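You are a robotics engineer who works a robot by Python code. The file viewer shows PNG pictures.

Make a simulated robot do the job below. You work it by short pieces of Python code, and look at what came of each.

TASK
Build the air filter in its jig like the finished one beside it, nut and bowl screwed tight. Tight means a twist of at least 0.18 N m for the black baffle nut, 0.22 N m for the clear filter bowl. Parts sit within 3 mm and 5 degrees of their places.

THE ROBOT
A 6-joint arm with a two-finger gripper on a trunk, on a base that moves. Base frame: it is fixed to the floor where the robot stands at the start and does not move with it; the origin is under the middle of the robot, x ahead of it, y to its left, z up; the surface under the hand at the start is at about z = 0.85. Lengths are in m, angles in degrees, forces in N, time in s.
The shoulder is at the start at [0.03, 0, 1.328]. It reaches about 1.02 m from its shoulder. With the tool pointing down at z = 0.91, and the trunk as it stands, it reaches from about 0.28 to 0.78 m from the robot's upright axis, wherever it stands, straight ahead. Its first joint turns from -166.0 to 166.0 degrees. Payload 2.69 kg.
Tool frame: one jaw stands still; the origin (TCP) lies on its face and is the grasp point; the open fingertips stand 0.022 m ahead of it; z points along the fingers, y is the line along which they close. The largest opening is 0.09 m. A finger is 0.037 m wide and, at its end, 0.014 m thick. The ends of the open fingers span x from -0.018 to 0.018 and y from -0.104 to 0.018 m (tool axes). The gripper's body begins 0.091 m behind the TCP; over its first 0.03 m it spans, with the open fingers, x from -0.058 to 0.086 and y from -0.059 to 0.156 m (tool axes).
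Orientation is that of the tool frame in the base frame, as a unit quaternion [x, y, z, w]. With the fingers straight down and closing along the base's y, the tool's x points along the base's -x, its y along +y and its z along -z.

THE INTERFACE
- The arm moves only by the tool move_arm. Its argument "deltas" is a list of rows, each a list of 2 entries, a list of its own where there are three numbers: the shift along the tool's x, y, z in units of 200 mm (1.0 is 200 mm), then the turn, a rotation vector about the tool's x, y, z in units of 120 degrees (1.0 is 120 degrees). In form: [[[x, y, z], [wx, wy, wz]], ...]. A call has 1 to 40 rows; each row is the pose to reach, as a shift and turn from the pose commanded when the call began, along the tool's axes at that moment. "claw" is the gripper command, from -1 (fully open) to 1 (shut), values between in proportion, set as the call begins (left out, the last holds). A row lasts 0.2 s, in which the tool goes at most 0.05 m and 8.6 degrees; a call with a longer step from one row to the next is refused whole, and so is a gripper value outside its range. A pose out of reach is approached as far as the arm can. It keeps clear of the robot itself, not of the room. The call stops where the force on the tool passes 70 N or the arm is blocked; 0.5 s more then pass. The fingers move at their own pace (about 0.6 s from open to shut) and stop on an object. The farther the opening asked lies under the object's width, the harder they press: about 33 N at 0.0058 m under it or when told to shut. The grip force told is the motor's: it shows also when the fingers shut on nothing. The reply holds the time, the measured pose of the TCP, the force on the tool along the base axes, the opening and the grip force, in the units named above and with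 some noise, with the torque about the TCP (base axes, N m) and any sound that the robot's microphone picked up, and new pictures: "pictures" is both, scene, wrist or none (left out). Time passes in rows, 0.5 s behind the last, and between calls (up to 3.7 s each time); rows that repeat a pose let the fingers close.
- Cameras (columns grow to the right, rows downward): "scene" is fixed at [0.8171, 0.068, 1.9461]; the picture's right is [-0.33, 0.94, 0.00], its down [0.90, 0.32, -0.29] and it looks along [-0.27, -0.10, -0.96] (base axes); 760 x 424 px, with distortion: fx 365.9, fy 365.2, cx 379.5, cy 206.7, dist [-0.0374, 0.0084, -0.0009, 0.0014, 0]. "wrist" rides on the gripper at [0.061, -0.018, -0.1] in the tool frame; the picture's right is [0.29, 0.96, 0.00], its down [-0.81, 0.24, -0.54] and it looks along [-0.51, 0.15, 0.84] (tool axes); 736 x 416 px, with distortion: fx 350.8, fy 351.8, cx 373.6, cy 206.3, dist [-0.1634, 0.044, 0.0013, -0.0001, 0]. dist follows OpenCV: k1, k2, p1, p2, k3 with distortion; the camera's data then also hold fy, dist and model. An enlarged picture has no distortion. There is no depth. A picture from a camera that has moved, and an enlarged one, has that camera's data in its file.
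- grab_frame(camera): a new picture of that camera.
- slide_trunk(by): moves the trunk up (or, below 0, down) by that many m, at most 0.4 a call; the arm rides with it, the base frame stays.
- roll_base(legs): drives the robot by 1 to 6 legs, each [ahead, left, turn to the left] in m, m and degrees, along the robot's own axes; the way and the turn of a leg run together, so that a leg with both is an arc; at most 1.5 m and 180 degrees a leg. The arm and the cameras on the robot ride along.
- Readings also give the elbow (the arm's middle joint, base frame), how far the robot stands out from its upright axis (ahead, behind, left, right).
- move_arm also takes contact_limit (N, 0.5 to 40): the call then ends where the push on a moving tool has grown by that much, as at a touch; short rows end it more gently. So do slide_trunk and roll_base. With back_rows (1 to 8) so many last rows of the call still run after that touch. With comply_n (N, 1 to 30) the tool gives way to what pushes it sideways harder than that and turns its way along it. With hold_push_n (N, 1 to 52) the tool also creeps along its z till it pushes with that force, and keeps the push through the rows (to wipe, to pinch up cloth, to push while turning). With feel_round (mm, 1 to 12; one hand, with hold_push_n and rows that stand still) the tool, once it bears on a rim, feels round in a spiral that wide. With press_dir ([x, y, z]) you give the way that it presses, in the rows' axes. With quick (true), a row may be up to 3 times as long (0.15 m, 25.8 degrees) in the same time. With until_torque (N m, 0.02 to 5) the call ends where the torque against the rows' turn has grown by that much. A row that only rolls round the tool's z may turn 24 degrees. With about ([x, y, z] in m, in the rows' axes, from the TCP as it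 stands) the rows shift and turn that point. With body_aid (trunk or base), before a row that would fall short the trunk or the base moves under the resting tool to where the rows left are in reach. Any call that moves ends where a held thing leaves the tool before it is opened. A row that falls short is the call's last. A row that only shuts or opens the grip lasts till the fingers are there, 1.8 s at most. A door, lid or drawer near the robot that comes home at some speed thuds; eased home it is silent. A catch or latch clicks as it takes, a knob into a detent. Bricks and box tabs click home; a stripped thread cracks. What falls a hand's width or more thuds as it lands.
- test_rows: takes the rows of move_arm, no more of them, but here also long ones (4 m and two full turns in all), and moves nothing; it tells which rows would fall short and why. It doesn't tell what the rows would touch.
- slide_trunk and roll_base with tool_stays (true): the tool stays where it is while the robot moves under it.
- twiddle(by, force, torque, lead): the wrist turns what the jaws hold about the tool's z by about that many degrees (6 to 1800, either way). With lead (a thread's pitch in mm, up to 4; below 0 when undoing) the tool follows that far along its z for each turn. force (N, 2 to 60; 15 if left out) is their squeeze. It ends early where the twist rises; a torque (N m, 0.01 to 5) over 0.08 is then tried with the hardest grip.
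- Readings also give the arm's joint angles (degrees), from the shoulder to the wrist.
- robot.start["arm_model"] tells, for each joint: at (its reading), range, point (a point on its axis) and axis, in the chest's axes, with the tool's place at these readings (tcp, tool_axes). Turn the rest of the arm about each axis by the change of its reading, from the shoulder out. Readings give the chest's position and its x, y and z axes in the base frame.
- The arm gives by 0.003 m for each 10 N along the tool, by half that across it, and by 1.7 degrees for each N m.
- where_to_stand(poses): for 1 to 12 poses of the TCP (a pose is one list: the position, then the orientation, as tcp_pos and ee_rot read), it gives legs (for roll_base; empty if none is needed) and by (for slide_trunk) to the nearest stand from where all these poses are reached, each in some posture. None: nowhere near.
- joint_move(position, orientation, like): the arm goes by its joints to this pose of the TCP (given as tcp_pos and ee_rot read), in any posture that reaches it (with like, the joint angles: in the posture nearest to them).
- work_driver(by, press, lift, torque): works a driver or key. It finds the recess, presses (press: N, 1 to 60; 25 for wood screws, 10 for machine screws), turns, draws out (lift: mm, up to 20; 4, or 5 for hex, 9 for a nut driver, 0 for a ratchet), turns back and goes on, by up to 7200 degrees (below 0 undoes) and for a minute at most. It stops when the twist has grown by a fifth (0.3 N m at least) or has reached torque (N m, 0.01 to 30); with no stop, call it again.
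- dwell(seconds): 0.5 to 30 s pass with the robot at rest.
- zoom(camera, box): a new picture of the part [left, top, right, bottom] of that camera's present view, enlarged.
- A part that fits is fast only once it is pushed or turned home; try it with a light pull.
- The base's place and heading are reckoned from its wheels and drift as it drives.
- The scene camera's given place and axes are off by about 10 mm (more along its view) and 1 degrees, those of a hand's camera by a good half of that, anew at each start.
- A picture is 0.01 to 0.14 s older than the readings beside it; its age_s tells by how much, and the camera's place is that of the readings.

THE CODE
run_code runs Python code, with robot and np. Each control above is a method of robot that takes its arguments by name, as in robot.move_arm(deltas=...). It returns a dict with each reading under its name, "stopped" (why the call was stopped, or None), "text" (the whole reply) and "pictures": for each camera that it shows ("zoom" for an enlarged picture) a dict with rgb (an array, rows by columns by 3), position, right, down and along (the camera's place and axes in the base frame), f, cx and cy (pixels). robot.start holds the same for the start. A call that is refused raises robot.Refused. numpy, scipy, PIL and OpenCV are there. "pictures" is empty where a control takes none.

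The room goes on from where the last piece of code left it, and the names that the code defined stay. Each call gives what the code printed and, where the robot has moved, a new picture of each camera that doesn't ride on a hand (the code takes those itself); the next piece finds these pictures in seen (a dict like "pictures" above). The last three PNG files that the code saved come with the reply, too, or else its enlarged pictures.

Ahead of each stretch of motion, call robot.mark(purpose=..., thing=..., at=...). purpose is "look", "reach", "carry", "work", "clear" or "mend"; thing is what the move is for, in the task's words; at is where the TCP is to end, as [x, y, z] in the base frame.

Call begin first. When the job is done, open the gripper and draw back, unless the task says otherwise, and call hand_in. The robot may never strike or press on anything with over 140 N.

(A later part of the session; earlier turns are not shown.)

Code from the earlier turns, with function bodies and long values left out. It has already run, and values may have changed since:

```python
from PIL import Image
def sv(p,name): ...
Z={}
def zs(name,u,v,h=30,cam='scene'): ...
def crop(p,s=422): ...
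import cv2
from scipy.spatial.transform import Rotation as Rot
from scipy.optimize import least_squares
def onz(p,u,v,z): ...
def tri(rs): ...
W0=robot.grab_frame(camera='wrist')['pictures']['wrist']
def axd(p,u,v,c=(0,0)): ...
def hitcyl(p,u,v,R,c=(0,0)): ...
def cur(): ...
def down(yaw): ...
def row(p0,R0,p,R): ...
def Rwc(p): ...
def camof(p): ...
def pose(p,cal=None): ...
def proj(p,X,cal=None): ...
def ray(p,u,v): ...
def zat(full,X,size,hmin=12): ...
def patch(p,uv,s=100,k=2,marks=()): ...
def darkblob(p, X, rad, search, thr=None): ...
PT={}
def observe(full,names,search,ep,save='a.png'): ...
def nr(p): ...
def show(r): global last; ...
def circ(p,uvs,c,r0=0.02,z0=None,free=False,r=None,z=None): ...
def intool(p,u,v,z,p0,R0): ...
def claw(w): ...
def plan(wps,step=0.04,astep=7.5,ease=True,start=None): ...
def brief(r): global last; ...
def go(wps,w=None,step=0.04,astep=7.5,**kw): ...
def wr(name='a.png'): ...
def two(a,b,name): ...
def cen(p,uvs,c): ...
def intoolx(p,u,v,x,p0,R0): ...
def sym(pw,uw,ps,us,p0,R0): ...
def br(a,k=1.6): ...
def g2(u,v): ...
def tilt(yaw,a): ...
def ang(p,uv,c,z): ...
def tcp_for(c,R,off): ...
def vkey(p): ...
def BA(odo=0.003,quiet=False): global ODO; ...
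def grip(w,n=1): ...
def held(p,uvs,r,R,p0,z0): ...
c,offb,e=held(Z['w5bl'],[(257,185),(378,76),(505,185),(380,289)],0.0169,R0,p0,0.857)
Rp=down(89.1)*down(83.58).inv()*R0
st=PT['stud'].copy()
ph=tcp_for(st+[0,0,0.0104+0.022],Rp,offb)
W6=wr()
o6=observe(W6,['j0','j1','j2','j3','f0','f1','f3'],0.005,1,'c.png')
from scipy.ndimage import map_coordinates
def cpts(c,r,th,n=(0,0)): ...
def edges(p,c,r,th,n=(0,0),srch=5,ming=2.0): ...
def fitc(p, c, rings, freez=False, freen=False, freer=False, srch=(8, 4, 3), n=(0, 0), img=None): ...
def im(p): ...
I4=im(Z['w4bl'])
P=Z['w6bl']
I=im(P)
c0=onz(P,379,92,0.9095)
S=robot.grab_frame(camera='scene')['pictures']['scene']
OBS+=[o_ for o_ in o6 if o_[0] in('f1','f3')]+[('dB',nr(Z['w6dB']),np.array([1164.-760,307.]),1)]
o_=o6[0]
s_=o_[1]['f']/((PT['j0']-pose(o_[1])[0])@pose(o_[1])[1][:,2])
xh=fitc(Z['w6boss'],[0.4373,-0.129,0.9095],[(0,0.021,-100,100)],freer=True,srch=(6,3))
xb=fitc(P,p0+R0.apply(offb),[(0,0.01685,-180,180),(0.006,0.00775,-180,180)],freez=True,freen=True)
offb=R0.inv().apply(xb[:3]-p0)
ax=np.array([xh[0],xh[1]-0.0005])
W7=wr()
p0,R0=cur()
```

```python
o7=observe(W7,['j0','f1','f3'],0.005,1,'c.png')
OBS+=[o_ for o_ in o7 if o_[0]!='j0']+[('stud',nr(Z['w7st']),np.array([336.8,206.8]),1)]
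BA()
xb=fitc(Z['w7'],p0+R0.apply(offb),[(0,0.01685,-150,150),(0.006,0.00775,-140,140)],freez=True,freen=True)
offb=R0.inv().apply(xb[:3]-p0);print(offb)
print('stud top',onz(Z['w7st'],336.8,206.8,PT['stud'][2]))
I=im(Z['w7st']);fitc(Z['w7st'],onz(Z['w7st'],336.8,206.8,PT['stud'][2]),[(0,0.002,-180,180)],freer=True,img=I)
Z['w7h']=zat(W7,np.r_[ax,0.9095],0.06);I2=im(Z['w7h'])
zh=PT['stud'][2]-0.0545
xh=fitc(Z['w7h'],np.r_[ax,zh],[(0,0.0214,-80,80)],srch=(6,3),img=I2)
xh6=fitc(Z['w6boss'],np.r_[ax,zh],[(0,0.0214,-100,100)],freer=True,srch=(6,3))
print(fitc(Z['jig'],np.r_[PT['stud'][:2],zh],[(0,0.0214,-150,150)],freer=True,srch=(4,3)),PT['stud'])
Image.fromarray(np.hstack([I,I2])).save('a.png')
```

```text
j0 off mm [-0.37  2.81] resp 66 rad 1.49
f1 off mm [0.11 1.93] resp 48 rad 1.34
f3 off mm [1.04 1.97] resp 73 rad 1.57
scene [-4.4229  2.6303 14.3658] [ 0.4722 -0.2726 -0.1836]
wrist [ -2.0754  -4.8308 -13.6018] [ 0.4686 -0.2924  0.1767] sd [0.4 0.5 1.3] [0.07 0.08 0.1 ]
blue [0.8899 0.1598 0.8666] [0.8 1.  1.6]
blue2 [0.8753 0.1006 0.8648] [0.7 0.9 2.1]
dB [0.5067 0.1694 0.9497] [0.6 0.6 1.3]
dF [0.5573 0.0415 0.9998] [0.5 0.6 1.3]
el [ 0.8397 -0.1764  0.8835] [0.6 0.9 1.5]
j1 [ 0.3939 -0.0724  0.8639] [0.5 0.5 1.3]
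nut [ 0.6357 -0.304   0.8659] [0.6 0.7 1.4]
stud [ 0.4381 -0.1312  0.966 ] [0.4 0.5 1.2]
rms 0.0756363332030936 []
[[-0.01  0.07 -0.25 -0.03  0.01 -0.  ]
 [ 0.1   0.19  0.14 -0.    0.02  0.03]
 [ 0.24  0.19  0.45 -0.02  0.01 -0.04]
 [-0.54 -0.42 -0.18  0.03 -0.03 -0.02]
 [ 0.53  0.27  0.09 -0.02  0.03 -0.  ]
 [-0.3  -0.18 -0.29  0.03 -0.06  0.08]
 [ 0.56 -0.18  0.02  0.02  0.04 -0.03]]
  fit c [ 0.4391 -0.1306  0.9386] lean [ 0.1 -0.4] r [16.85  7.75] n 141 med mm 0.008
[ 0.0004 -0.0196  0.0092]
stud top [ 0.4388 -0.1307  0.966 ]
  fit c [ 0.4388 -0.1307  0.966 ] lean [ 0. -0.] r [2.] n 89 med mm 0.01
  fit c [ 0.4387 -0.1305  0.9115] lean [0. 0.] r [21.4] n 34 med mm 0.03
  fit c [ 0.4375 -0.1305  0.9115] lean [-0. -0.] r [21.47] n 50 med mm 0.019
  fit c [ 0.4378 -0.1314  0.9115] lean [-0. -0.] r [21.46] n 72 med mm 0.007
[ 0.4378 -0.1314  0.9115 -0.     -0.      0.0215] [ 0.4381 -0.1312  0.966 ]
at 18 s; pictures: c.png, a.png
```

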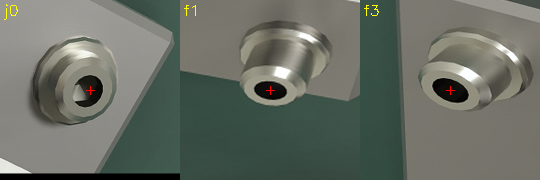

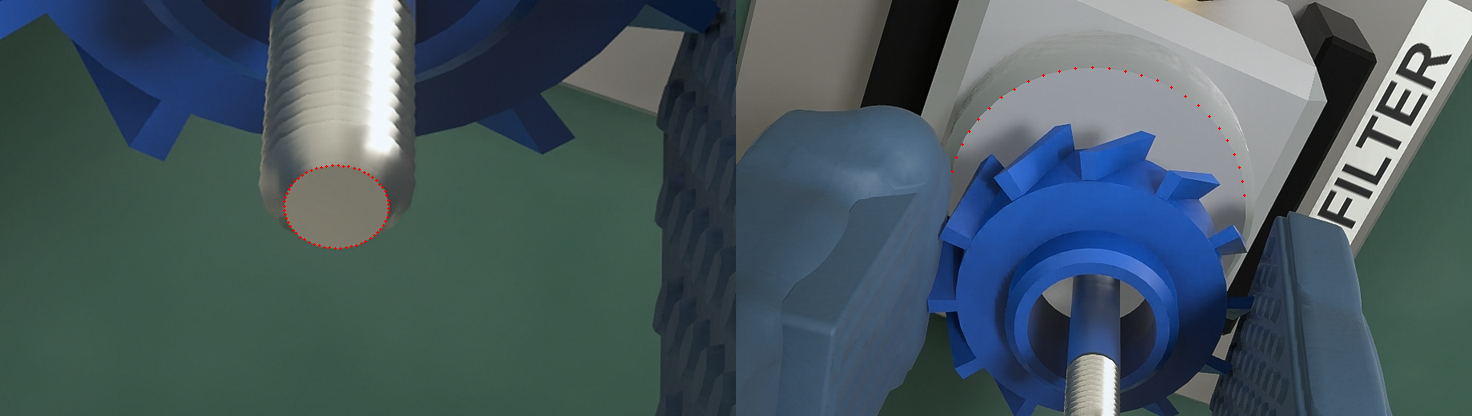

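```python
go([(p0+[-0.0003,0,-0.0178],R0)],step=0.004,contact_limit=5)
W8=wr();p0,R0=cur()
Z['w8']=zat(W8,np.r_[ax,0.935],0.06);I=im(Z['w8'])
xb=fitc(Z['w8'],p0+R0.apply(offb),[(0,0.01685,-150,150),(0.006,0.00775,-140,140)],freez=True,freen=True,img=I);Image.fromarray(I).save('b.png')
```

```text
t 19.8 p [ 0.4198 -0.1306  0.9408] yaw 89.11 lean [-4.7   0.04] F [-0.2, -0.8, 0.7] T [-0.02, 0.0, 0.0] w 0.0391 18.7 J [39.2, 50.8, 0.0, 130.1, -48.1, 3.9, -80.7] stopped stopped in row 5: the force on the tool changed by as much as was asked; the commanded pose now lies on the row's line, as far along as the tool got
  > joints allow a turn about the tool's z of: [260.0, -100.0]
  > stopped in row 5: the force on the tool changed by as much as was asked; the commanded pose now lies on the row's line, as far along as the tool got
  fit c [ 0.439  -0.135   0.9342] lean [-1.7  4.2] r [16.85  7.75] n 86 med mm 0.096
at 20 s; pictures: scene, a.png, b.png
```

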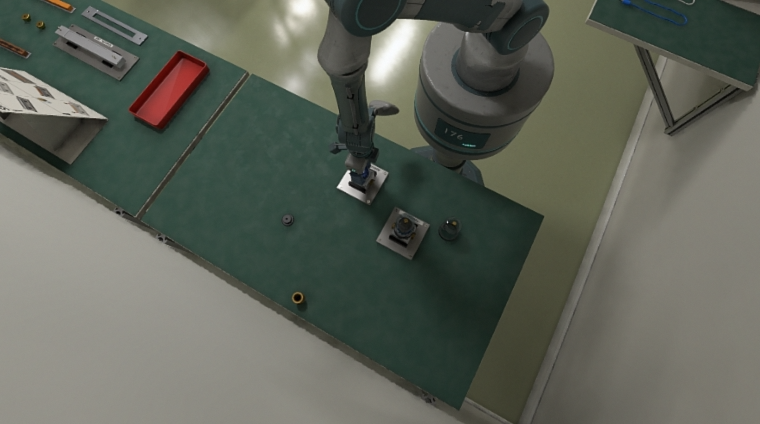

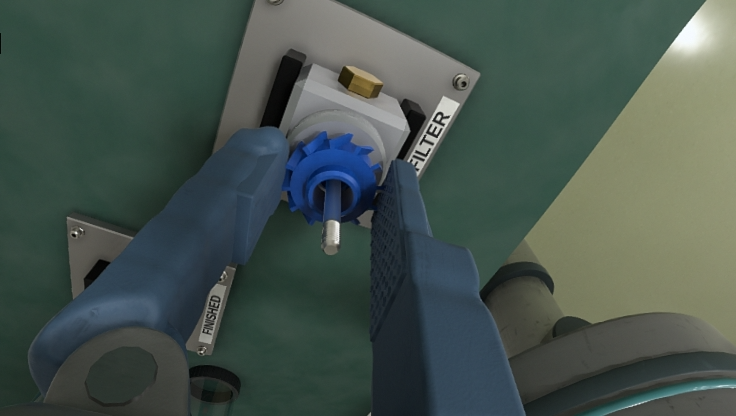

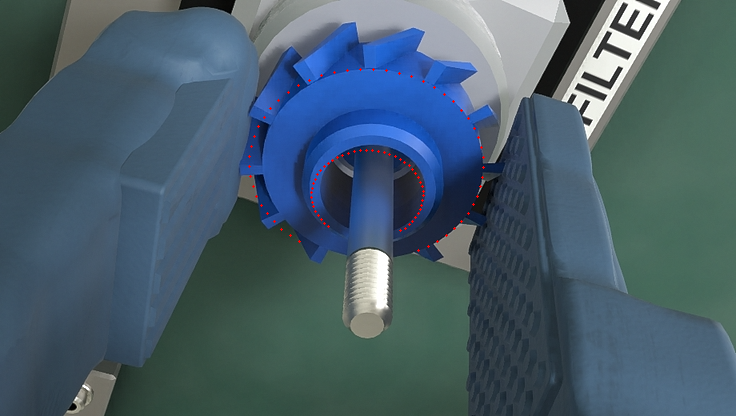

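```python
print(nr(Z['w8']),nr(W8))
W8=wr(None)
Z['w8']=zat(W8,np.r_[ax,0.938],0.045);P=Z['w8'];I=im(P);sv(P,'a.png')
CT=np.array([0.061,-0.018,-0.1]);print(P['position'],p0+R0.apply(CT))
c=onz(W8,333.5,186,0.930);print(c,p0+R0.apply(offb))
xb=fitc(P,c,[(0,0.01685,-150,150),(0.006,0.00775,-140,140)],freez=True,freen=True,img=I,srch=(10,6,3))
xs=fitc(P,onz(W8,330.5,247.5,0.966),[(0,0.002,-180,180)],img=I,srch=(4,3))
Image.fromarray(I).save('b.png')
```

```text
{'position': array([ 0.444 , -0.1902,  1.038 ]), 'right': array([-0.9588, -0.2732,  0.0787]), 'down': array([-0.1851,  0.8099,  0.5566]), 'along': array([-0.2158,  0.519 , -0.827 ]), 'f': 888.8, 'cx': 476.1, 'cy': 214.3, 'age_s': 0.032} {'position': array([ 0.444 , -0.1902,  1.038 ]), 'right': array([-0.9588, -0.2732,  0.0787]), 'down': array([-0.1851,  0.8099,  0.5566]), 'along': array([-0.2158,  0.519 , -0.827 ]), 'f': 350.8, 'cx': 373.6, 'cy': 206.3, 'fy': 351.8, 'dist': array([-0.1634,  0.044 ,  0.0013, -0.0001,  0.    ]), 'model': 'radial', 'age_s': 0.032}
[ 0.444  -0.1902  1.038 ] [ 0.445  -0.1919  1.039 ]
[ 0.438  -0.1343  0.93  ] [ 0.4386 -0.1313  0.93  ]
  fit c [ 0.4376 -0.1316  0.9275] lean [0.2 0.2] r [16.85  7.75] n 142 med mm 0.011
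  fit c [ 0.4383 -0.1343  0.966 ] lean [0. 0.] r [2.] n 42 med mm 0.094
at 20 s; pictures: a.png, b.png
```

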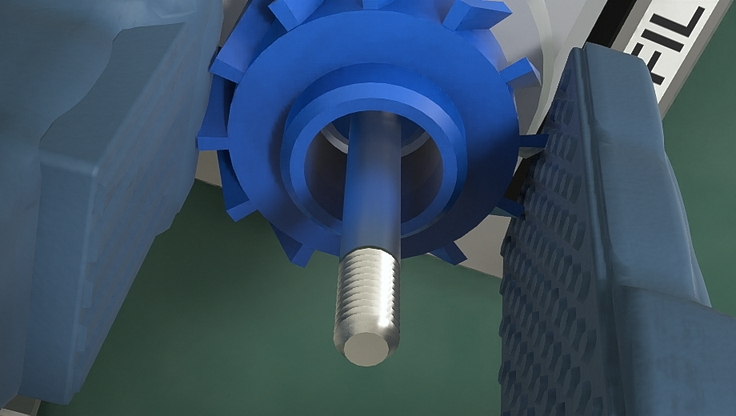

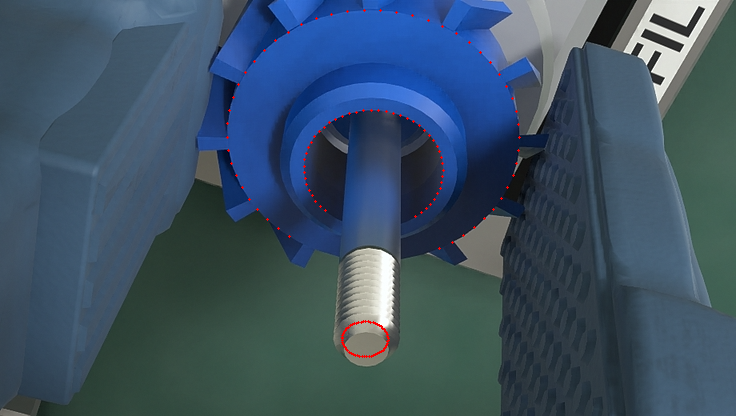

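```python
def fitm(c,rings,freez=False,freen=False,freer=False,srch=(8,4,3),n=(0,0),save=None):
    # rings: (picture, dz, r, a0, a1); all pictures from one stand of one camera
    c=np.array(c,float);o,Rc=pose(rings[0][0]);x=np.r_[c,n,[g[2] for g in rings]];x0=x.copy()
    for sr in srch:
        a0=np.arctan2(o[1]-x[1],o[0]-x[0]);ax=np.array([x[3],x[4],1.])
        E=[edges(g[0],x[:3]+ax*g[1],x[5+i],a0+np.radians(np.arange(g[3],g[4],3.)),x[3:5],sr,1.0) for i,g in enumerate(rings)]
        D=[np.c_[(e-[g[0]['cx'],g[0]['cy']])/g[0]['f'],np.ones(len(e))]@Rc.T for e,g in zip(E,rings)]
        def f(x):
            ax=np.array([x[3],x[4],1.]);ax/=np.linalg.norm(ax);r=[]
            for i,(g,d) in enumerate(zip(rings,D)):
                cc=x[:3]+ax*g[1];X=o+d*(((cc-o)@ax)/(d@ax))[:,None];r.append((np.linalg.norm(X-cc,axis=1)-x[5+i])*1e4)
            r+=[[(x[2]-x0[2])*(1 if freez else 1e7)],(x[3:5]-x0[3:5])*(1 if freen else 1e5),(x[5:]-x0[5:])*(1 if freer else 1e7)]
            return np.concatenate(r)
        s=least_squares(f,x,x_scale=0.001,loss='soft_l1',f_scale=0.7);x=s.x
    if save:
        ax=np.array([x[3],x[4],1.]);ims={}
        for i,g in enumerate(rings):
            img=ims.setdefault(id(g[0]),im(g[0]))
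            for u in proj(g[0],cpts(x[:3]+ax*g[1],x[5+i],a0+np.radians(np.arange(g[3],g[4],6.)),x[3:5])): cv2.circle(img,(int(round(u[0])),int(round(u[1]))),1,(255,0,0),-1)
        Image.fromarray(np.hstack([v[:416] for v in ims.values()])).save(save)
    ne=sum(len(e) for e in E)
    print('  fit c',x[:3],'lean',np.degrees(x[3:5]).round(1),'r',(x[5:]*1000).round(2),'n',ne,'med mm',round(float(np.median(np.abs(s.fun[:ne])))/10,3))
    return x
c=onz(P,366.5,350,0.966);print(c)
Ph=zat(W8,np.r_[ax,0.9095],0.06)
xh=fitm(c-[0,0,0.0545],[(Ph,0,0.02146,-70,80),(P,0.0545,0.002,-180,180)],freez=True,save='a.png')
print('ring - head',(xb[:3]-xh[:3])*1000)
sv(zat(W8,np.r_[ax,0.925],0.02),'b.png')
```

```text
[ 0.4379 -0.1331  0.966 ]
  fit c [ 0.4376 -0.1312  0.9091] lean [ 0. -0.] r [21.46  2.  ] n 168 med mm 0.022
ring - head [-0.0032 -0.4818 18.4303]
at 20 s; pictures: a.png, b.png
```

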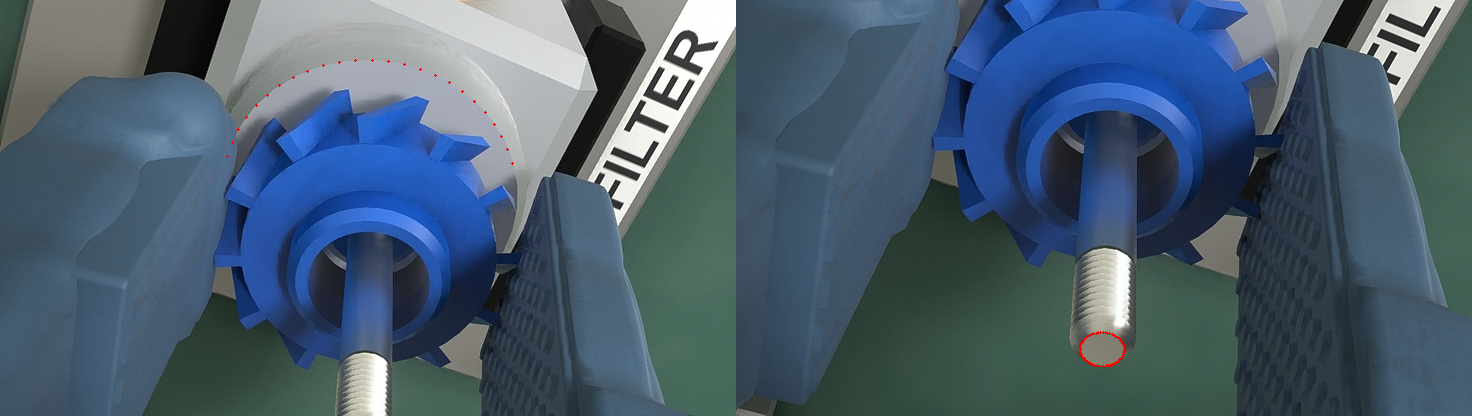

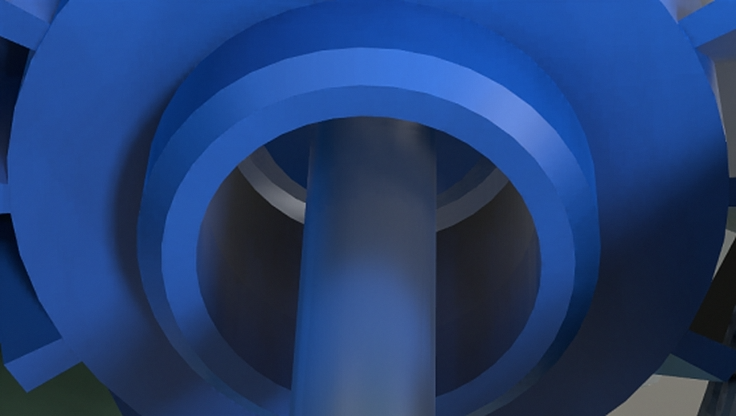

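```python
def rel(ds,**kw):
    # rows from base-frame shifts, no turn
    R=cur()[1]
    if 'w' in kw: kw['claw']=claw(kw.pop('w'))
    return brief(robot.move_arm(deltas=[[list(map(float,R.inv().apply(d)/0.2)),[0,0,0]] for d in ds],**kw))
rel([[0,0.0005,-0.0005],[0,0.0006,-0.003],[0,0.0006,-0.006],[0,0.0006,-0.008],[0,0.0006,-0.009]],contact_limit=9)
def headfit(W,guess,arc=(-70,80),stud=True,save='a.png',srch=(12,6,3)):
    Ph=zat(W,guess,0.06);rings=[(Ph,0,0.02146,*arc)]
    if stud: rings.append((zat(W,guess+[0,0,0.0545],0.06),0.0545,0.002,-180,180))
    x=fitm(guess,rings[:1],srch=srch)
    return fitm(x[:3],rings,freez=True,save=save,srch=srch) if stud else x
def toolpose(p):
    # tool pose that goes with the camera's own reading
    Rc=Rwc(p);Rt=Rot.from_matrix(Rc@RCT.T);return np.array(p['position'])-Rt.apply(CT),Rt
RCT=Rot.from_quat(robot.start['ee_rot']).as_matrix().T@Rwc(W0)
pp,RR=toolpose(W8);offb=RR.inv().apply(xb[:3]-pp)
W9=wr('c.png');pp,RR=toolpose(W9)
P=zat(W9,pp+RR.apply(offb),0.05)
xb=fitm(pp+RR.apply(offb),[(P,0,0.01685,-150,150),(P,0.006,0.00775,-140,140)],freez=True,freen=True,save='b.png')
xh=headfit(W9,np.array([0.438,-0.131,0.9105]))
print('ring - head',(xb[:3]-xh[:3])*1000)
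```

```text
t 21.6 p [ 0.4196 -0.1298  0.9338] yaw 89.11 lean [-4.61  0.12] F [0.2, -1.1, 3.0] T [-0.06, -0.01, -0.05] w 0.0391 19.0 J [39.2, 51.8, 0.0, 129.7, -54.4, 3.6, -74.3] stopped stopped in row 5: the force on the tool changed by as much as was asked; the commanded pose now lies on the row's line, as far along as the tool got
  > joints allow a turn about the tool's z of: [250.0, -110.0]
  > stopped in row 5: the force on the tool changed by as much as was asked; the commanded pose now lies on the row's line, as far along as the tool got
  fit c [ 0.4383 -0.1331  0.9229] lean [0.2 0.7] r [16.85  7.75] n 189 med mm 0.026
  fit c [ 0.4367 -0.1308  0.9105] lean [-0.  0.] r [21.46] n 22 med mm 0.111
  fit c [ 0.437  -0.1319  0.9136] lean [0. 0.] r [21.46  2.  ] n 59 med mm 0.129
ring - head [ 1.2991 -1.208   9.2151]
at 22 s; pictures: scene, c.png, b.png, a.png
```

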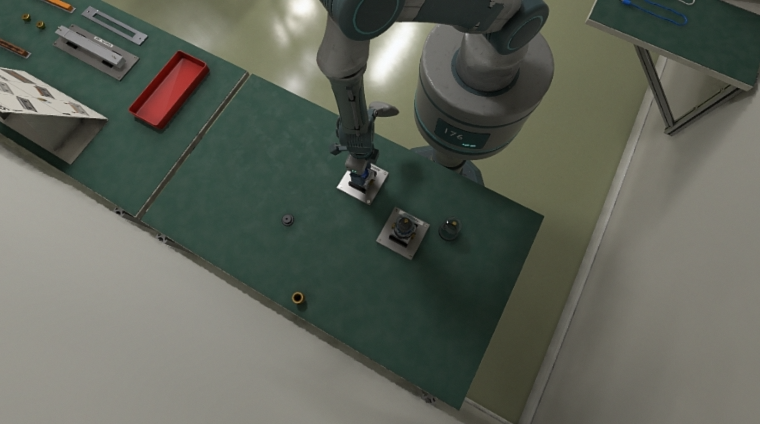

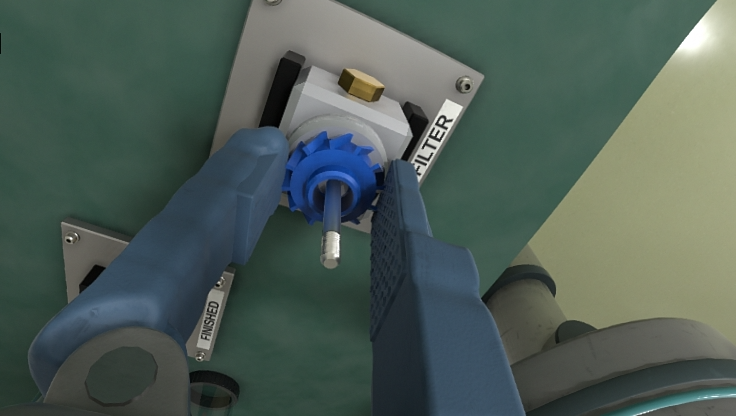

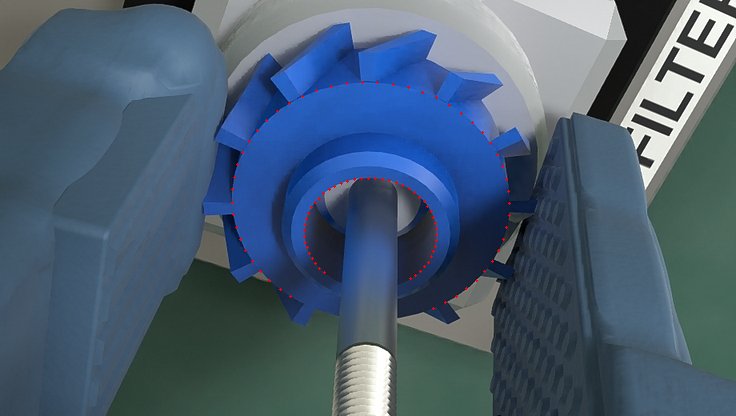

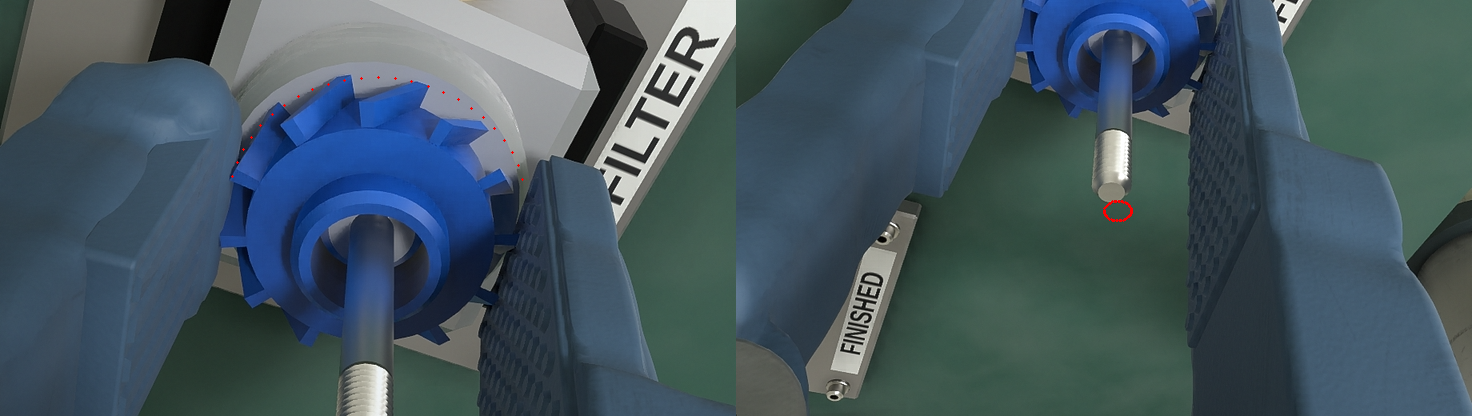

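```python
Pq=zat(W9,np.array([0.438,-0.131,0.9105+0.0545]),0.06)
x,d=axd(Pq,1111-736,192,xb[:2]);print('stud top over disc',(x[2]-xb[2])*1000,d*1000)
assert x[2]-xb[2]>0.042
S=robot.grab_frame(camera='scene')['pictures']['scene']
Pe=zat(S,PT['el'],0.06);xe=fitm(PT['el'],[(Pe,0,0.015,-180,180)],freer=True,srch=(5,3))
assert np.linalg.norm(xe[:2]-PT['el'][:2])<0.001
p0,R0=cur()
robot.mark(purpose='clear',thing='blue vane ring',at=list(p0+[-0.002,0,0.075]))
rel([[-0.0005,0,0.0003]],w=0.046)
rel([[-0.002,0,0.006],[-0.002,0,0.025],[-0.002,0,0.055],[0.0,0,0.075]])
W10=wr('a.png');Z['w10']=zat(W10,np.array([0.438,-0.131,0.93]),0.07);sv(Z['w10'],'b.png')
xb=fitm([0.438,-0.131,0.9219],[(Z['w10'],0,0.01685,-150,150),(Z['w10'],0.006,0.00775,-140,140)],freez=True,freen=True,save='c.png')
```

```text
stud top over disc 42.81905318474233 0.004661109249277721
  fit c [ 0.8395 -0.1767  0.8835] lean [ 0. -0.] r [15.01] n 120 med mm 0.003
t 23.0 p [ 0.4179 -0.1303  0.9336] yaw 89.12 lean [-4.77  0.28] F [0.3, -0.5, 0.0] T [-0.02, -0.01, 0.04] w 0.0464 0.0 J [39.4, 51.8, 0.0, 129.9, -55.1, 3.5, -73.8] stopped None
  > joints allow a turn about the tool's z of: [250.0, -120.0]
t 24.4 p [ 0.4167 -0.1287  1.0076] yaw 89.19 lean [-4.78  0.11] F [-1.2, -0.2, -0.5] T [0.03, 0.01, 0.01] w 0.0464 0.1 J [39.3, 40.0, 0.0, 133.8, -16.5, 10.2, -112.5] stopped None
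  > joints allow a turn about the tool's z of: [280.0, -60.0]
  fit c [ 0.438  -0.1321  0.9215] lean [-1.   6.6] r [16.85  7.75] n 102 med mm 0.106
at 24 s; pictures: scene, a.png, b.png, c.png
```

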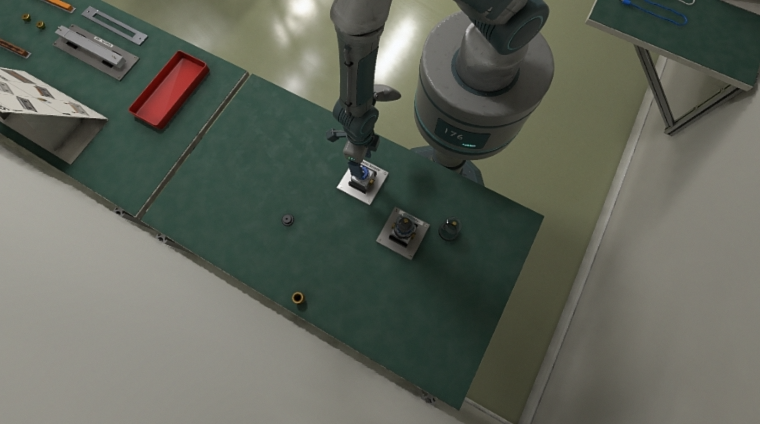

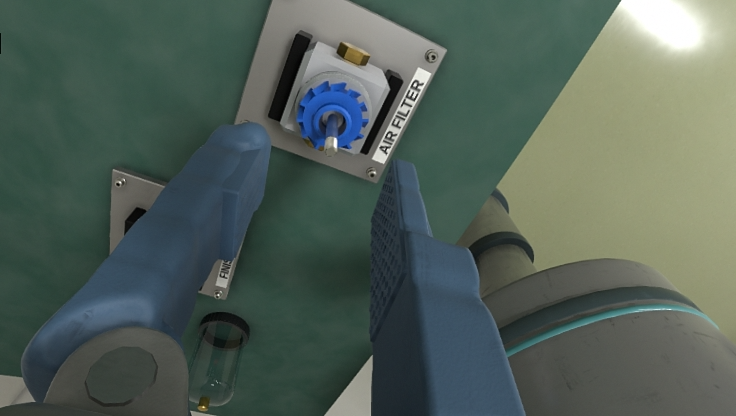

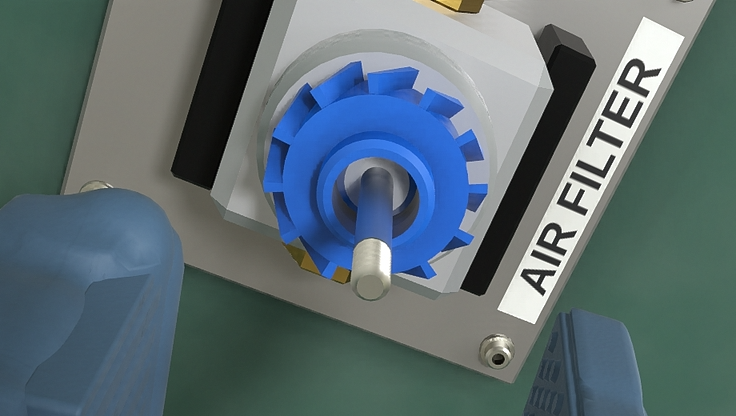

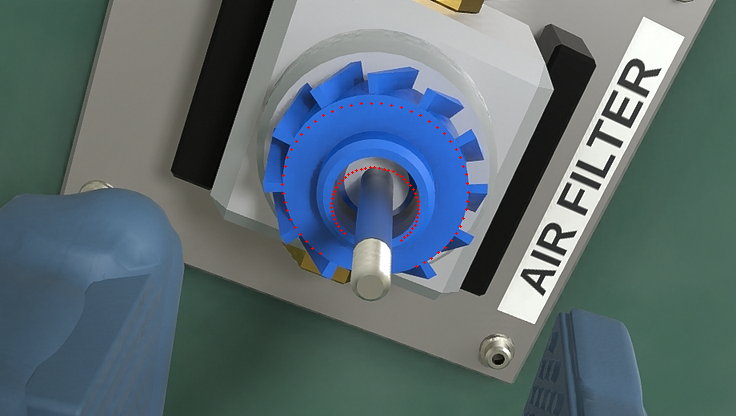

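```python
P=Z['w10']
xb=fitm(onz(P,375,183,0.9219),[(P,0,0.01685,-150,150),(P,0.006,0.00775,-140,140)],freez=True,freen=True)
x,d=axd(P,370,287,xb[:2]);print('stud top over disc',(x[2]-xb[2])*1000,d*1000)
print('head rim',[ (lambda q:round((xb[2]-q[0][1])*1000,1))(circ(P,[uv],xb[:3],r=0.02146,z0=0.911)) for uv in [(375,52)]])
Re=down(30);ce=np.array([0.8396,-0.1765,0.8835])
pe=tcp_for(ce,Re,[0,-0.0185,-0.003]);print(pe)
print(robot.test_rows(deltas=[row(*cur(),pe,Re)])['text'])
robot.mark(purpose='reach',thing='brass filter element',at=list(pe))
go([([0.56,-0.14,1.01],tilt(70,3)),(pe+[-0.035,0.003,0.075],down(33)),(pe+[0,0,0.042],Re)],w=0.042,step=0.038)
W11=wr();Z['w11']=zat(W11,ce,0.06);sv(Z['w11'],'b.png')
```

```text
fit c [ 0.4382 -0.1331  0.9219] lean [ 0.1 -0.2] r [16.85  7.75] n 191 med mm 0.007
stud top over disc 42.80023109358255 0.023812006483961454
head rim [np.float64(10.6)]
[ 0.8304 -0.1605  0.8805]
every row is in reach
t 28.0 p [ 0.8323 -0.1584  0.9248] yaw 30.02 lean [ 0.06 -0.22] F [0.2, 0.1, 0.0] T [-0.01, 0.01, 0.0] w 0.0423 0.0 J [20.9, 79.7, 0.0, 47.7, -0.2, 52.3, -51.4] stopped None
  > joints allow a turn about the tool's z of: [220.0, -120.0]
at 28 s; pictures: scene, a.png, b.png
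```

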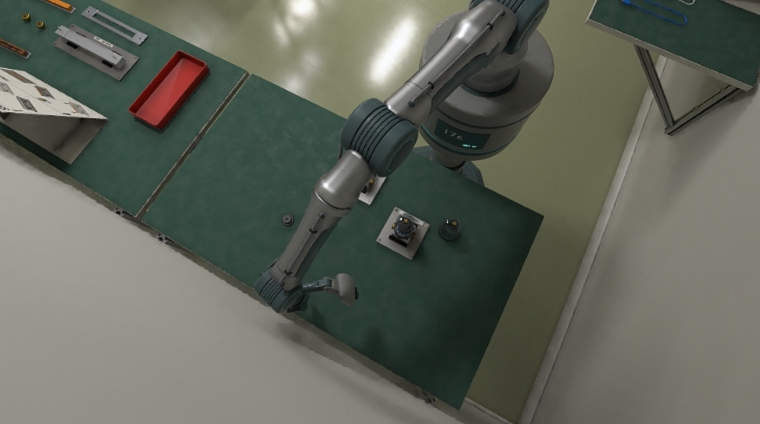

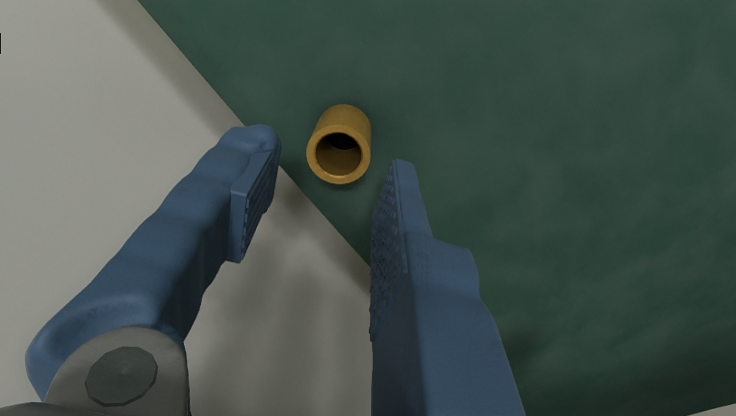

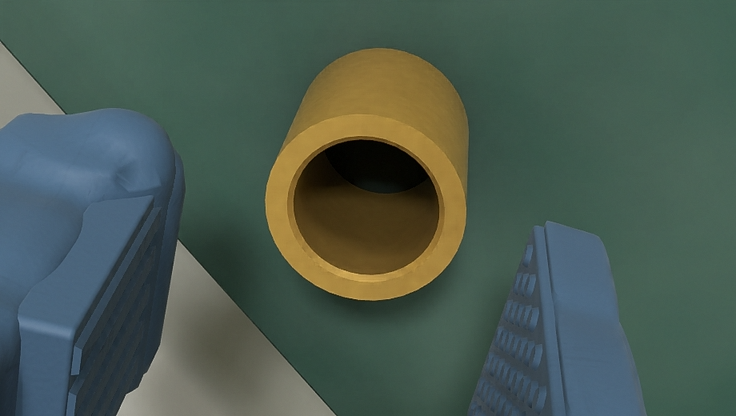

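```python
P=Z['w11'];pp,RR=toolpose(P)
xe=fitm(onz(P,366,205,0.8835),[(P,0,0.015,-180,180)],freez=True)
print('height',xe[2]-circ(P,[(380,47),(440,69),(325,68)],xe[:3],r=0.015,z0=0.85)[0][1])
e_t=RR.inv().apply(xe[:3]-pp);print(e_t)
d=RR.apply(e_t-[0,-0.0185,-0.001]);print(d)
assert np.abs(d[:2]).max()<0.006
yv=RR.apply([0,1,0])
rel([[d[0]*0.8,d[1]*0.8,-0.007],[d[0],d[1],-0.02],[d[0],d[1],-0.033],d-yv*0.001+[0,0,0.002],d-yv*0.0025])
grip(0.0265)
W12=wr();pp,RR=toolpose(W12);P=Z['w12']=zat(W12,pp+RR.apply([0,-0.018,0.003]),0.06)
xe=fitm(pp+RR.apply([0,-0.015,-0.001]),[(P,0,0.015,-180,180)],freez=True,freen=True,srch=(14,8,4,3),save='b.png')
offe=RR.inv().apply(xe[:3]-pp);print(offe)
```

```text
fit c [ 0.8404 -0.177   0.8824] lean [0. 0.] r [15.] n 120 med mm 0.001
height 0.03468309935591962
[ 0.0027 -0.0207  0.042 ]
[-0.0013 -0.0035 -0.043 ]
t 29.2 p [ 0.8319 -0.1662  0.8811] yaw 30.02 lean [ 0.06 -0.22] F [0.0, 1.1, 1.0] T [-0.03, -0.01, -0.03] w 0.0423 0.0 J [21.4, 86.8, 0.0, 39.3, -0.2, 53.6, -51.8] stopped None
  > joints allow a turn about the tool's z of: [220.0, -120.0]
t 30.0 p [ 0.8316 -0.1662  0.8812] yaw 30.13 lean [-0.22 -0.06] F [-0.1, -0.4, 0.9] T [0.01, 0.03, 0.01] w 0.0285 12.8 J [21.5, 87.0, 0.0, 38.9, -0.1, 54.0, -51.9] stopped None
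  > mean force: [0.03, 0.2, 0.38]
  > joints allow a turn about the tool's z of: [220.0, -120.0]
  fit c [ 0.8408 -0.1781  0.8826] lean [-0.   0.2] r [15.] n 119 med mm 0.008
[ 0.0002 -0.0146 -0.0016]
at 30 s; pictures: scene, a.png, b.png
```

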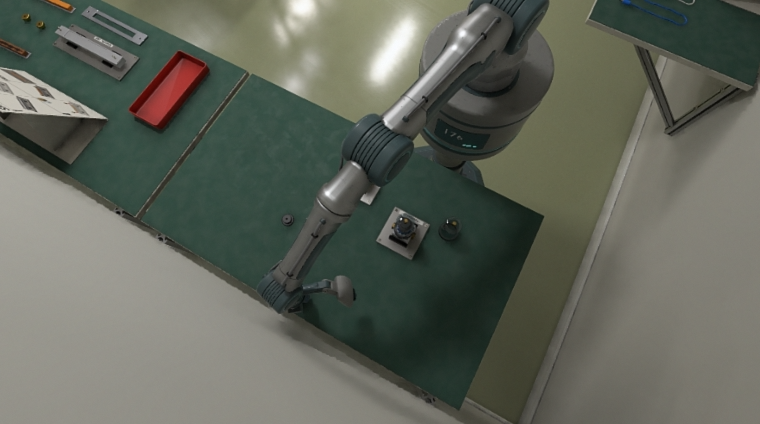

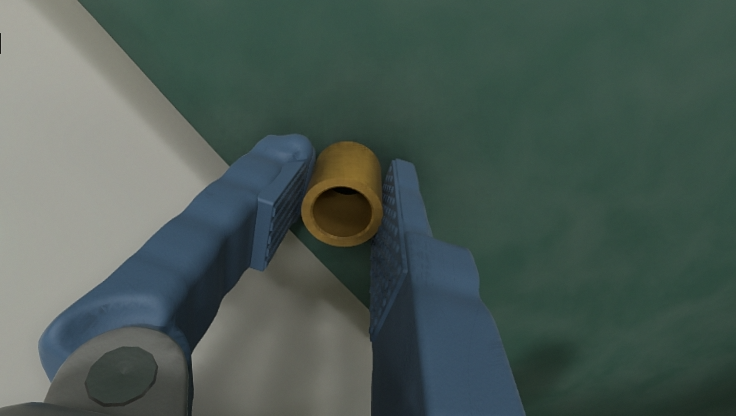

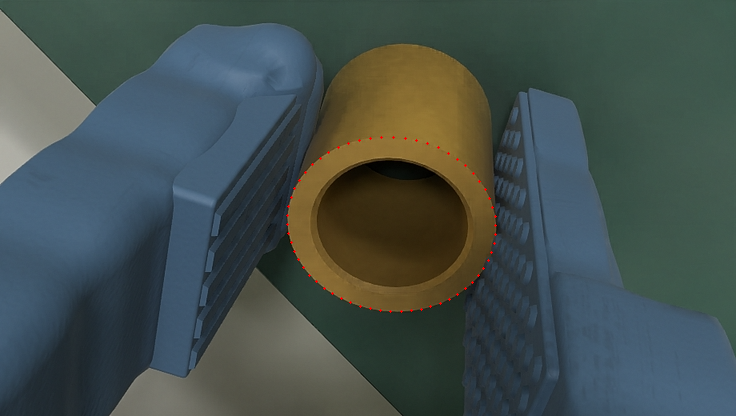

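```python
Z['w12mf']=robot.zoom(camera='wrist',box=[240,125,340,275])['pictures']['zoom']
Image.fromarray(br(patch(Z['w12mf'],(368,208),208,2),1.8)).save('c.png')
p0,R0=cur()
Rq=down(-90);ax=np.array([0.4381,-0.1313])
def over(z,R,off): return tcp_for(np.r_[ax,z],R,off)
robot.mark(purpose='carry',thing='brass filter element',at=list(over(0.9565,Rq,offe)))
go([(p0+[-0.004,0.001,0.035],down(28)),([0.66,-0.16,1.01],down(-30)),(over(1.035,Rq,offe)+[0.035,-0.004,0],down(-84)),(over(1.015,Rq,offe),Rq),(over(0.995,Rq,offe),Rq),(over(0.974,Rq,offe),Rq)],step=0.028,astep=8)
W13=wr();pp,RR=toolpose(W13);Z['w13']=zat(W13,np.r_[ax,0.945],0.075);sv(Z['w13'],'b.png')
```

```text
t 34.3 p [ 0.4555 -0.1291  0.9698] yaw -90.0 lean [0. 0.] F [-0.5, 0.1, -1.3] T [-0.03, 0.02, -0.01] w 0.0285 12.7 J [37.6, 46.2, 0.0, 130.1, -1.5, 3.4, 53.5] stopped None
  > joints allow a turn about the tool's z of: [130.0, -230.0]
at 34 s; pictures: scene, c.png, a.png, b.png
```

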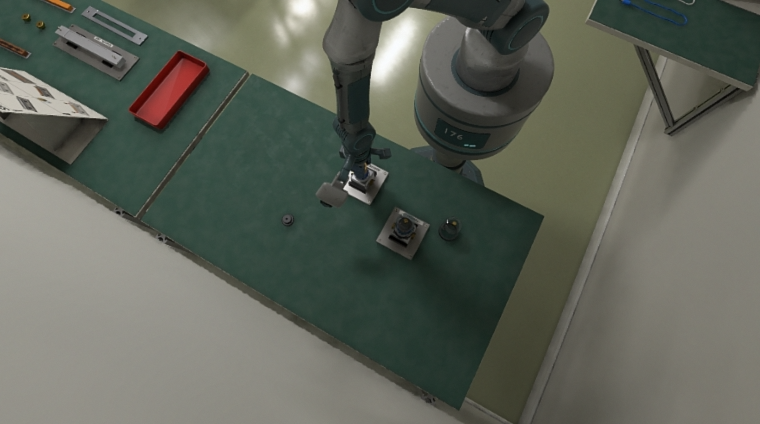

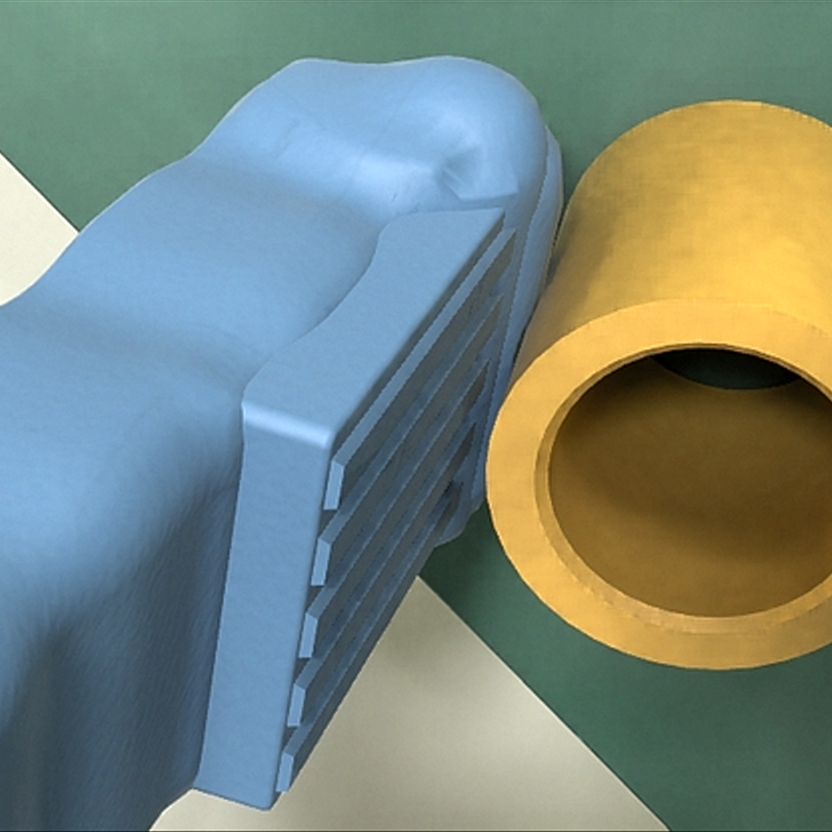

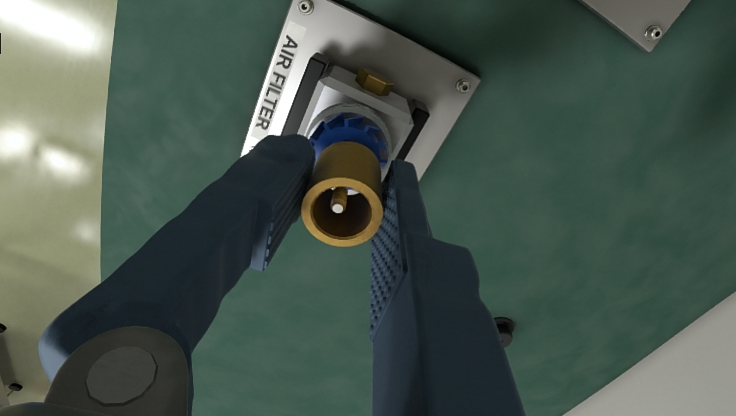

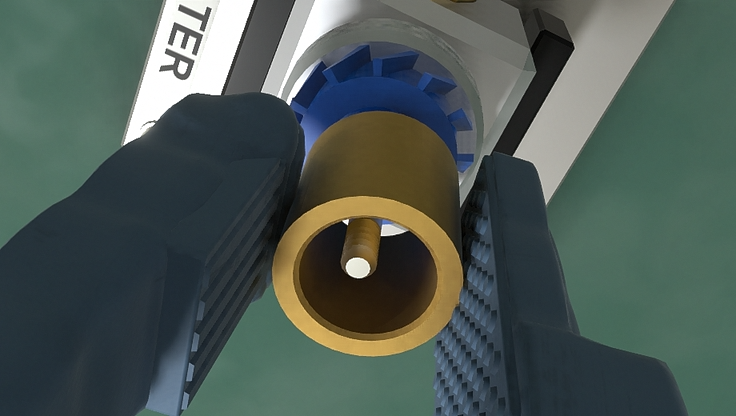

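```python
import inspect
o13=observe(W13,['j1','j2','f3'],0.005,1,'c.png')
P=Z['w13']
def studtop(W,guess):
    Ps=zat(W,guess,0.03);x=fitm(guess,[(Ps,0,0.002,-180,180)],srch=(6,4,3));return ('stud',nr(Ps),proj(Ps,x[:3]),1),Ps
os_,Ps=studtop(W13,onz(P,358,267,0.966))
OBS+=o13+[os_]
BA()
pp,RR=toolpose(W13)
xe=fitm(onz(P,367.5,272,(pp+RR.apply(offe))[2]),[(P,0,0.015,-180,180),(P,-0.0345,0.015,-60,60)],freez=True,freen=True,save='a.png')
offe=RR.inv().apply(xe[:3]-pp);print(offe)
Pb=zat(W13,np.r_[ax,0.922],0.06)
g=onz(P,358,267,0.966)
xs=fitm(g,[(Ps,0,0.002,-180,180),(Pb,-0.0428,0.01685,-65,65)],freez=True,save='b.png')
print('stud - element',(xs[:3]-xe[:3])*1000)
```

```text
j1 off mm [-0.54  0.69] resp 74 rad 1.61
j2 off mm [-1.38  0.49] resp 53 rad 1.47
f3 off mm [-2.61  0.66] resp 74 rad 1.81
  fit c [ 0.4374 -0.1308  0.966 ] lean [ 0. -0.] r [2.] n 120 med mm 0.019
scene [-3.9258  3.1429 13.9498] [ 0.5112 -0.3025 -0.1538]
wrist [ -1.9439  -4.7107 -14.0565] [ 0.5158 -0.2825  0.1972] sd [0.3 0.5 1. ] [0.07 0.07 0.09]
blue [0.8899 0.1596 0.8661] [0.7 0.8 1.4]
blue2 [0.8753 0.1003 0.8651] [0.6 0.7 2. ]
dB [0.5066 0.1694 0.9495] [0.5 0.5 1.1]
dF [0.5572 0.0414 0.9997] [0.4 0.4 1.1]
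el [ 0.8396 -0.1768  0.8833] [0.5 0.7 1.2]
j1 [ 0.3936 -0.0726  0.8637] [0.4 0.4 1.1]
nut [ 0.6354 -0.3044  0.8657] [0.5 0.5 1.2]
stud [ 0.4378 -0.1313  0.9659] [0.3 0.3 1.1]
rms 0.07361802947690185 []
[[-0.01  0.04 -0.21 -0.04 -0.01 -0.02]
 [-0.04  0.06  0.17 -0.   -0.02  0.01]
 [ 0.18  0.08  0.78 -0.02  0.01 -0.03]
 [-0.57 -0.39 -0.17  0.03 -0.03 -0.02]
 [ 0.5   0.27  0.08 -0.02  0.03 -0.  ]
 [-0.22 -0.18 -0.1   0.02 -0.03  0.1 ]
 [ 0.75 -0.29  0.16  0.02  0.06 -0.03]
 [ 0.22  0.34 -0.74  0.02  0.04  0.01]]
  fit c [ 0.4392 -0.1293  0.9713] lean [0.2 0.5] r [15. 15.] n 160 med mm 0.003
[ 0.0004 -0.0146 -0.0018]
  fit c [ 0.4373 -0.1295  0.968 ] lean [ 0. -0.] r [ 2.   16.85] n 160 med mm 0.041
stud - element [-1.8452 -0.1968 -3.28  ]
at 34 s; pictures: c.png, a.png, b.png
```

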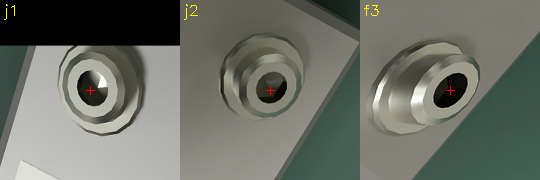

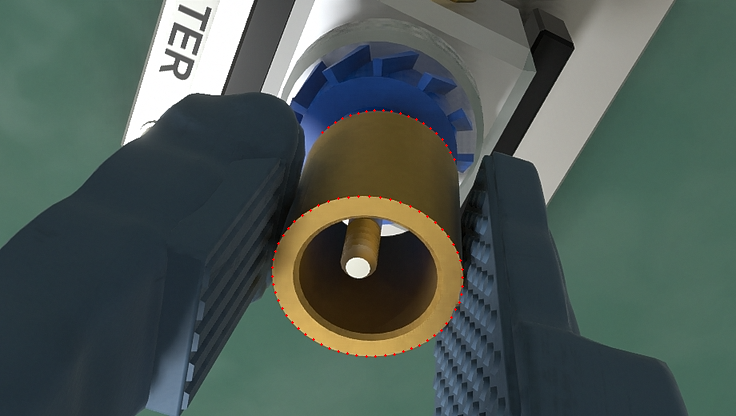

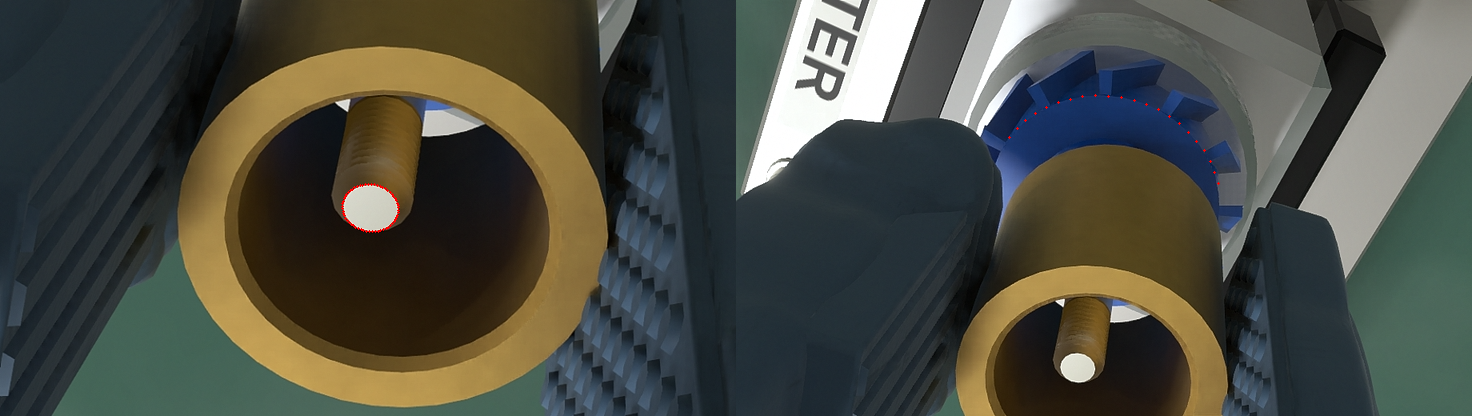

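```python
def resect(obs):
    A=np.zeros((3,3));b=np.zeros(3);L=[]
    for n,p,uv,_ in obs:
        o,d=ray(p,*uv);w=9 if n=='stud' else (1 if n[0]=='j' else 0.3);M=np.eye(3)-np.outer(d,d);A+=w*M;b+=w*M@(o-PT[n]);L.append((M,o-PT[n]))
    t=np.linalg.solve(A,b);print('  resect',t*1000,[round(float(np.linalg.norm(M@(v-t)))*1000,2) for M,v in L]);return t
t=resect(o13+[os_]);sv_=PT['stud']+t
bot=xe[:3]-0.0345*np.array([xe[3],xe[4],1])
d=(0.6*sv_+0.4*xs[:3])-[0,0,0.0428]-bot;print(sv_,bot,d*1000)
assert np.abs(d[:2]).max()<0.003
rel([[d[0],d[1],-0.003],[d[0],d[1],-0.006],[d[0],d[1],-0.009],[d[0],d[1],d[2]+0.001],[d[0],d[1],d[2]-0.0015]],contact_limit=7)
W14=wr();pp,RR=toolpose(W14);P=Z['w14']=zat(W14,np.r_[ax,0.945],0.07)
xe=fitm(pp+RR.apply(offe),[(P,0,0.015,-150,150),(P,-0.0345,0.015,-60,60)],freez=True,freen=True,save='b.png')
```

```text
resect [-0.2649 -0.3609 -1.1656] [0.03, 0.14, 0.06, 0.01]
[ 0.4375 -0.1316  0.9647] [ 0.4391 -0.1296  0.9368] [ -1.6038  -1.1814 -13.5726]
t 35.7 p [ 0.4529 -0.1315  0.9563] yaw -90.0 lean [ 0.16 -0.16] F [1.4, -1.4, -0.2] T [0.01, -0.01, 0.03] w 0.0285 13.1 J [37.9, 48.4, 0.0, 129.6, -3.0, 1.7, 54.7] stopped None
  > joints allow a turn about the tool's z of: [160.0, -250.0]
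  fit c [ 0.4375 -0.1309  0.9581] lean [-0.   0.6] r [15. 15.] n 140 med mm 0.002
at 36 s; pictures: scene, a.png, b.png
```

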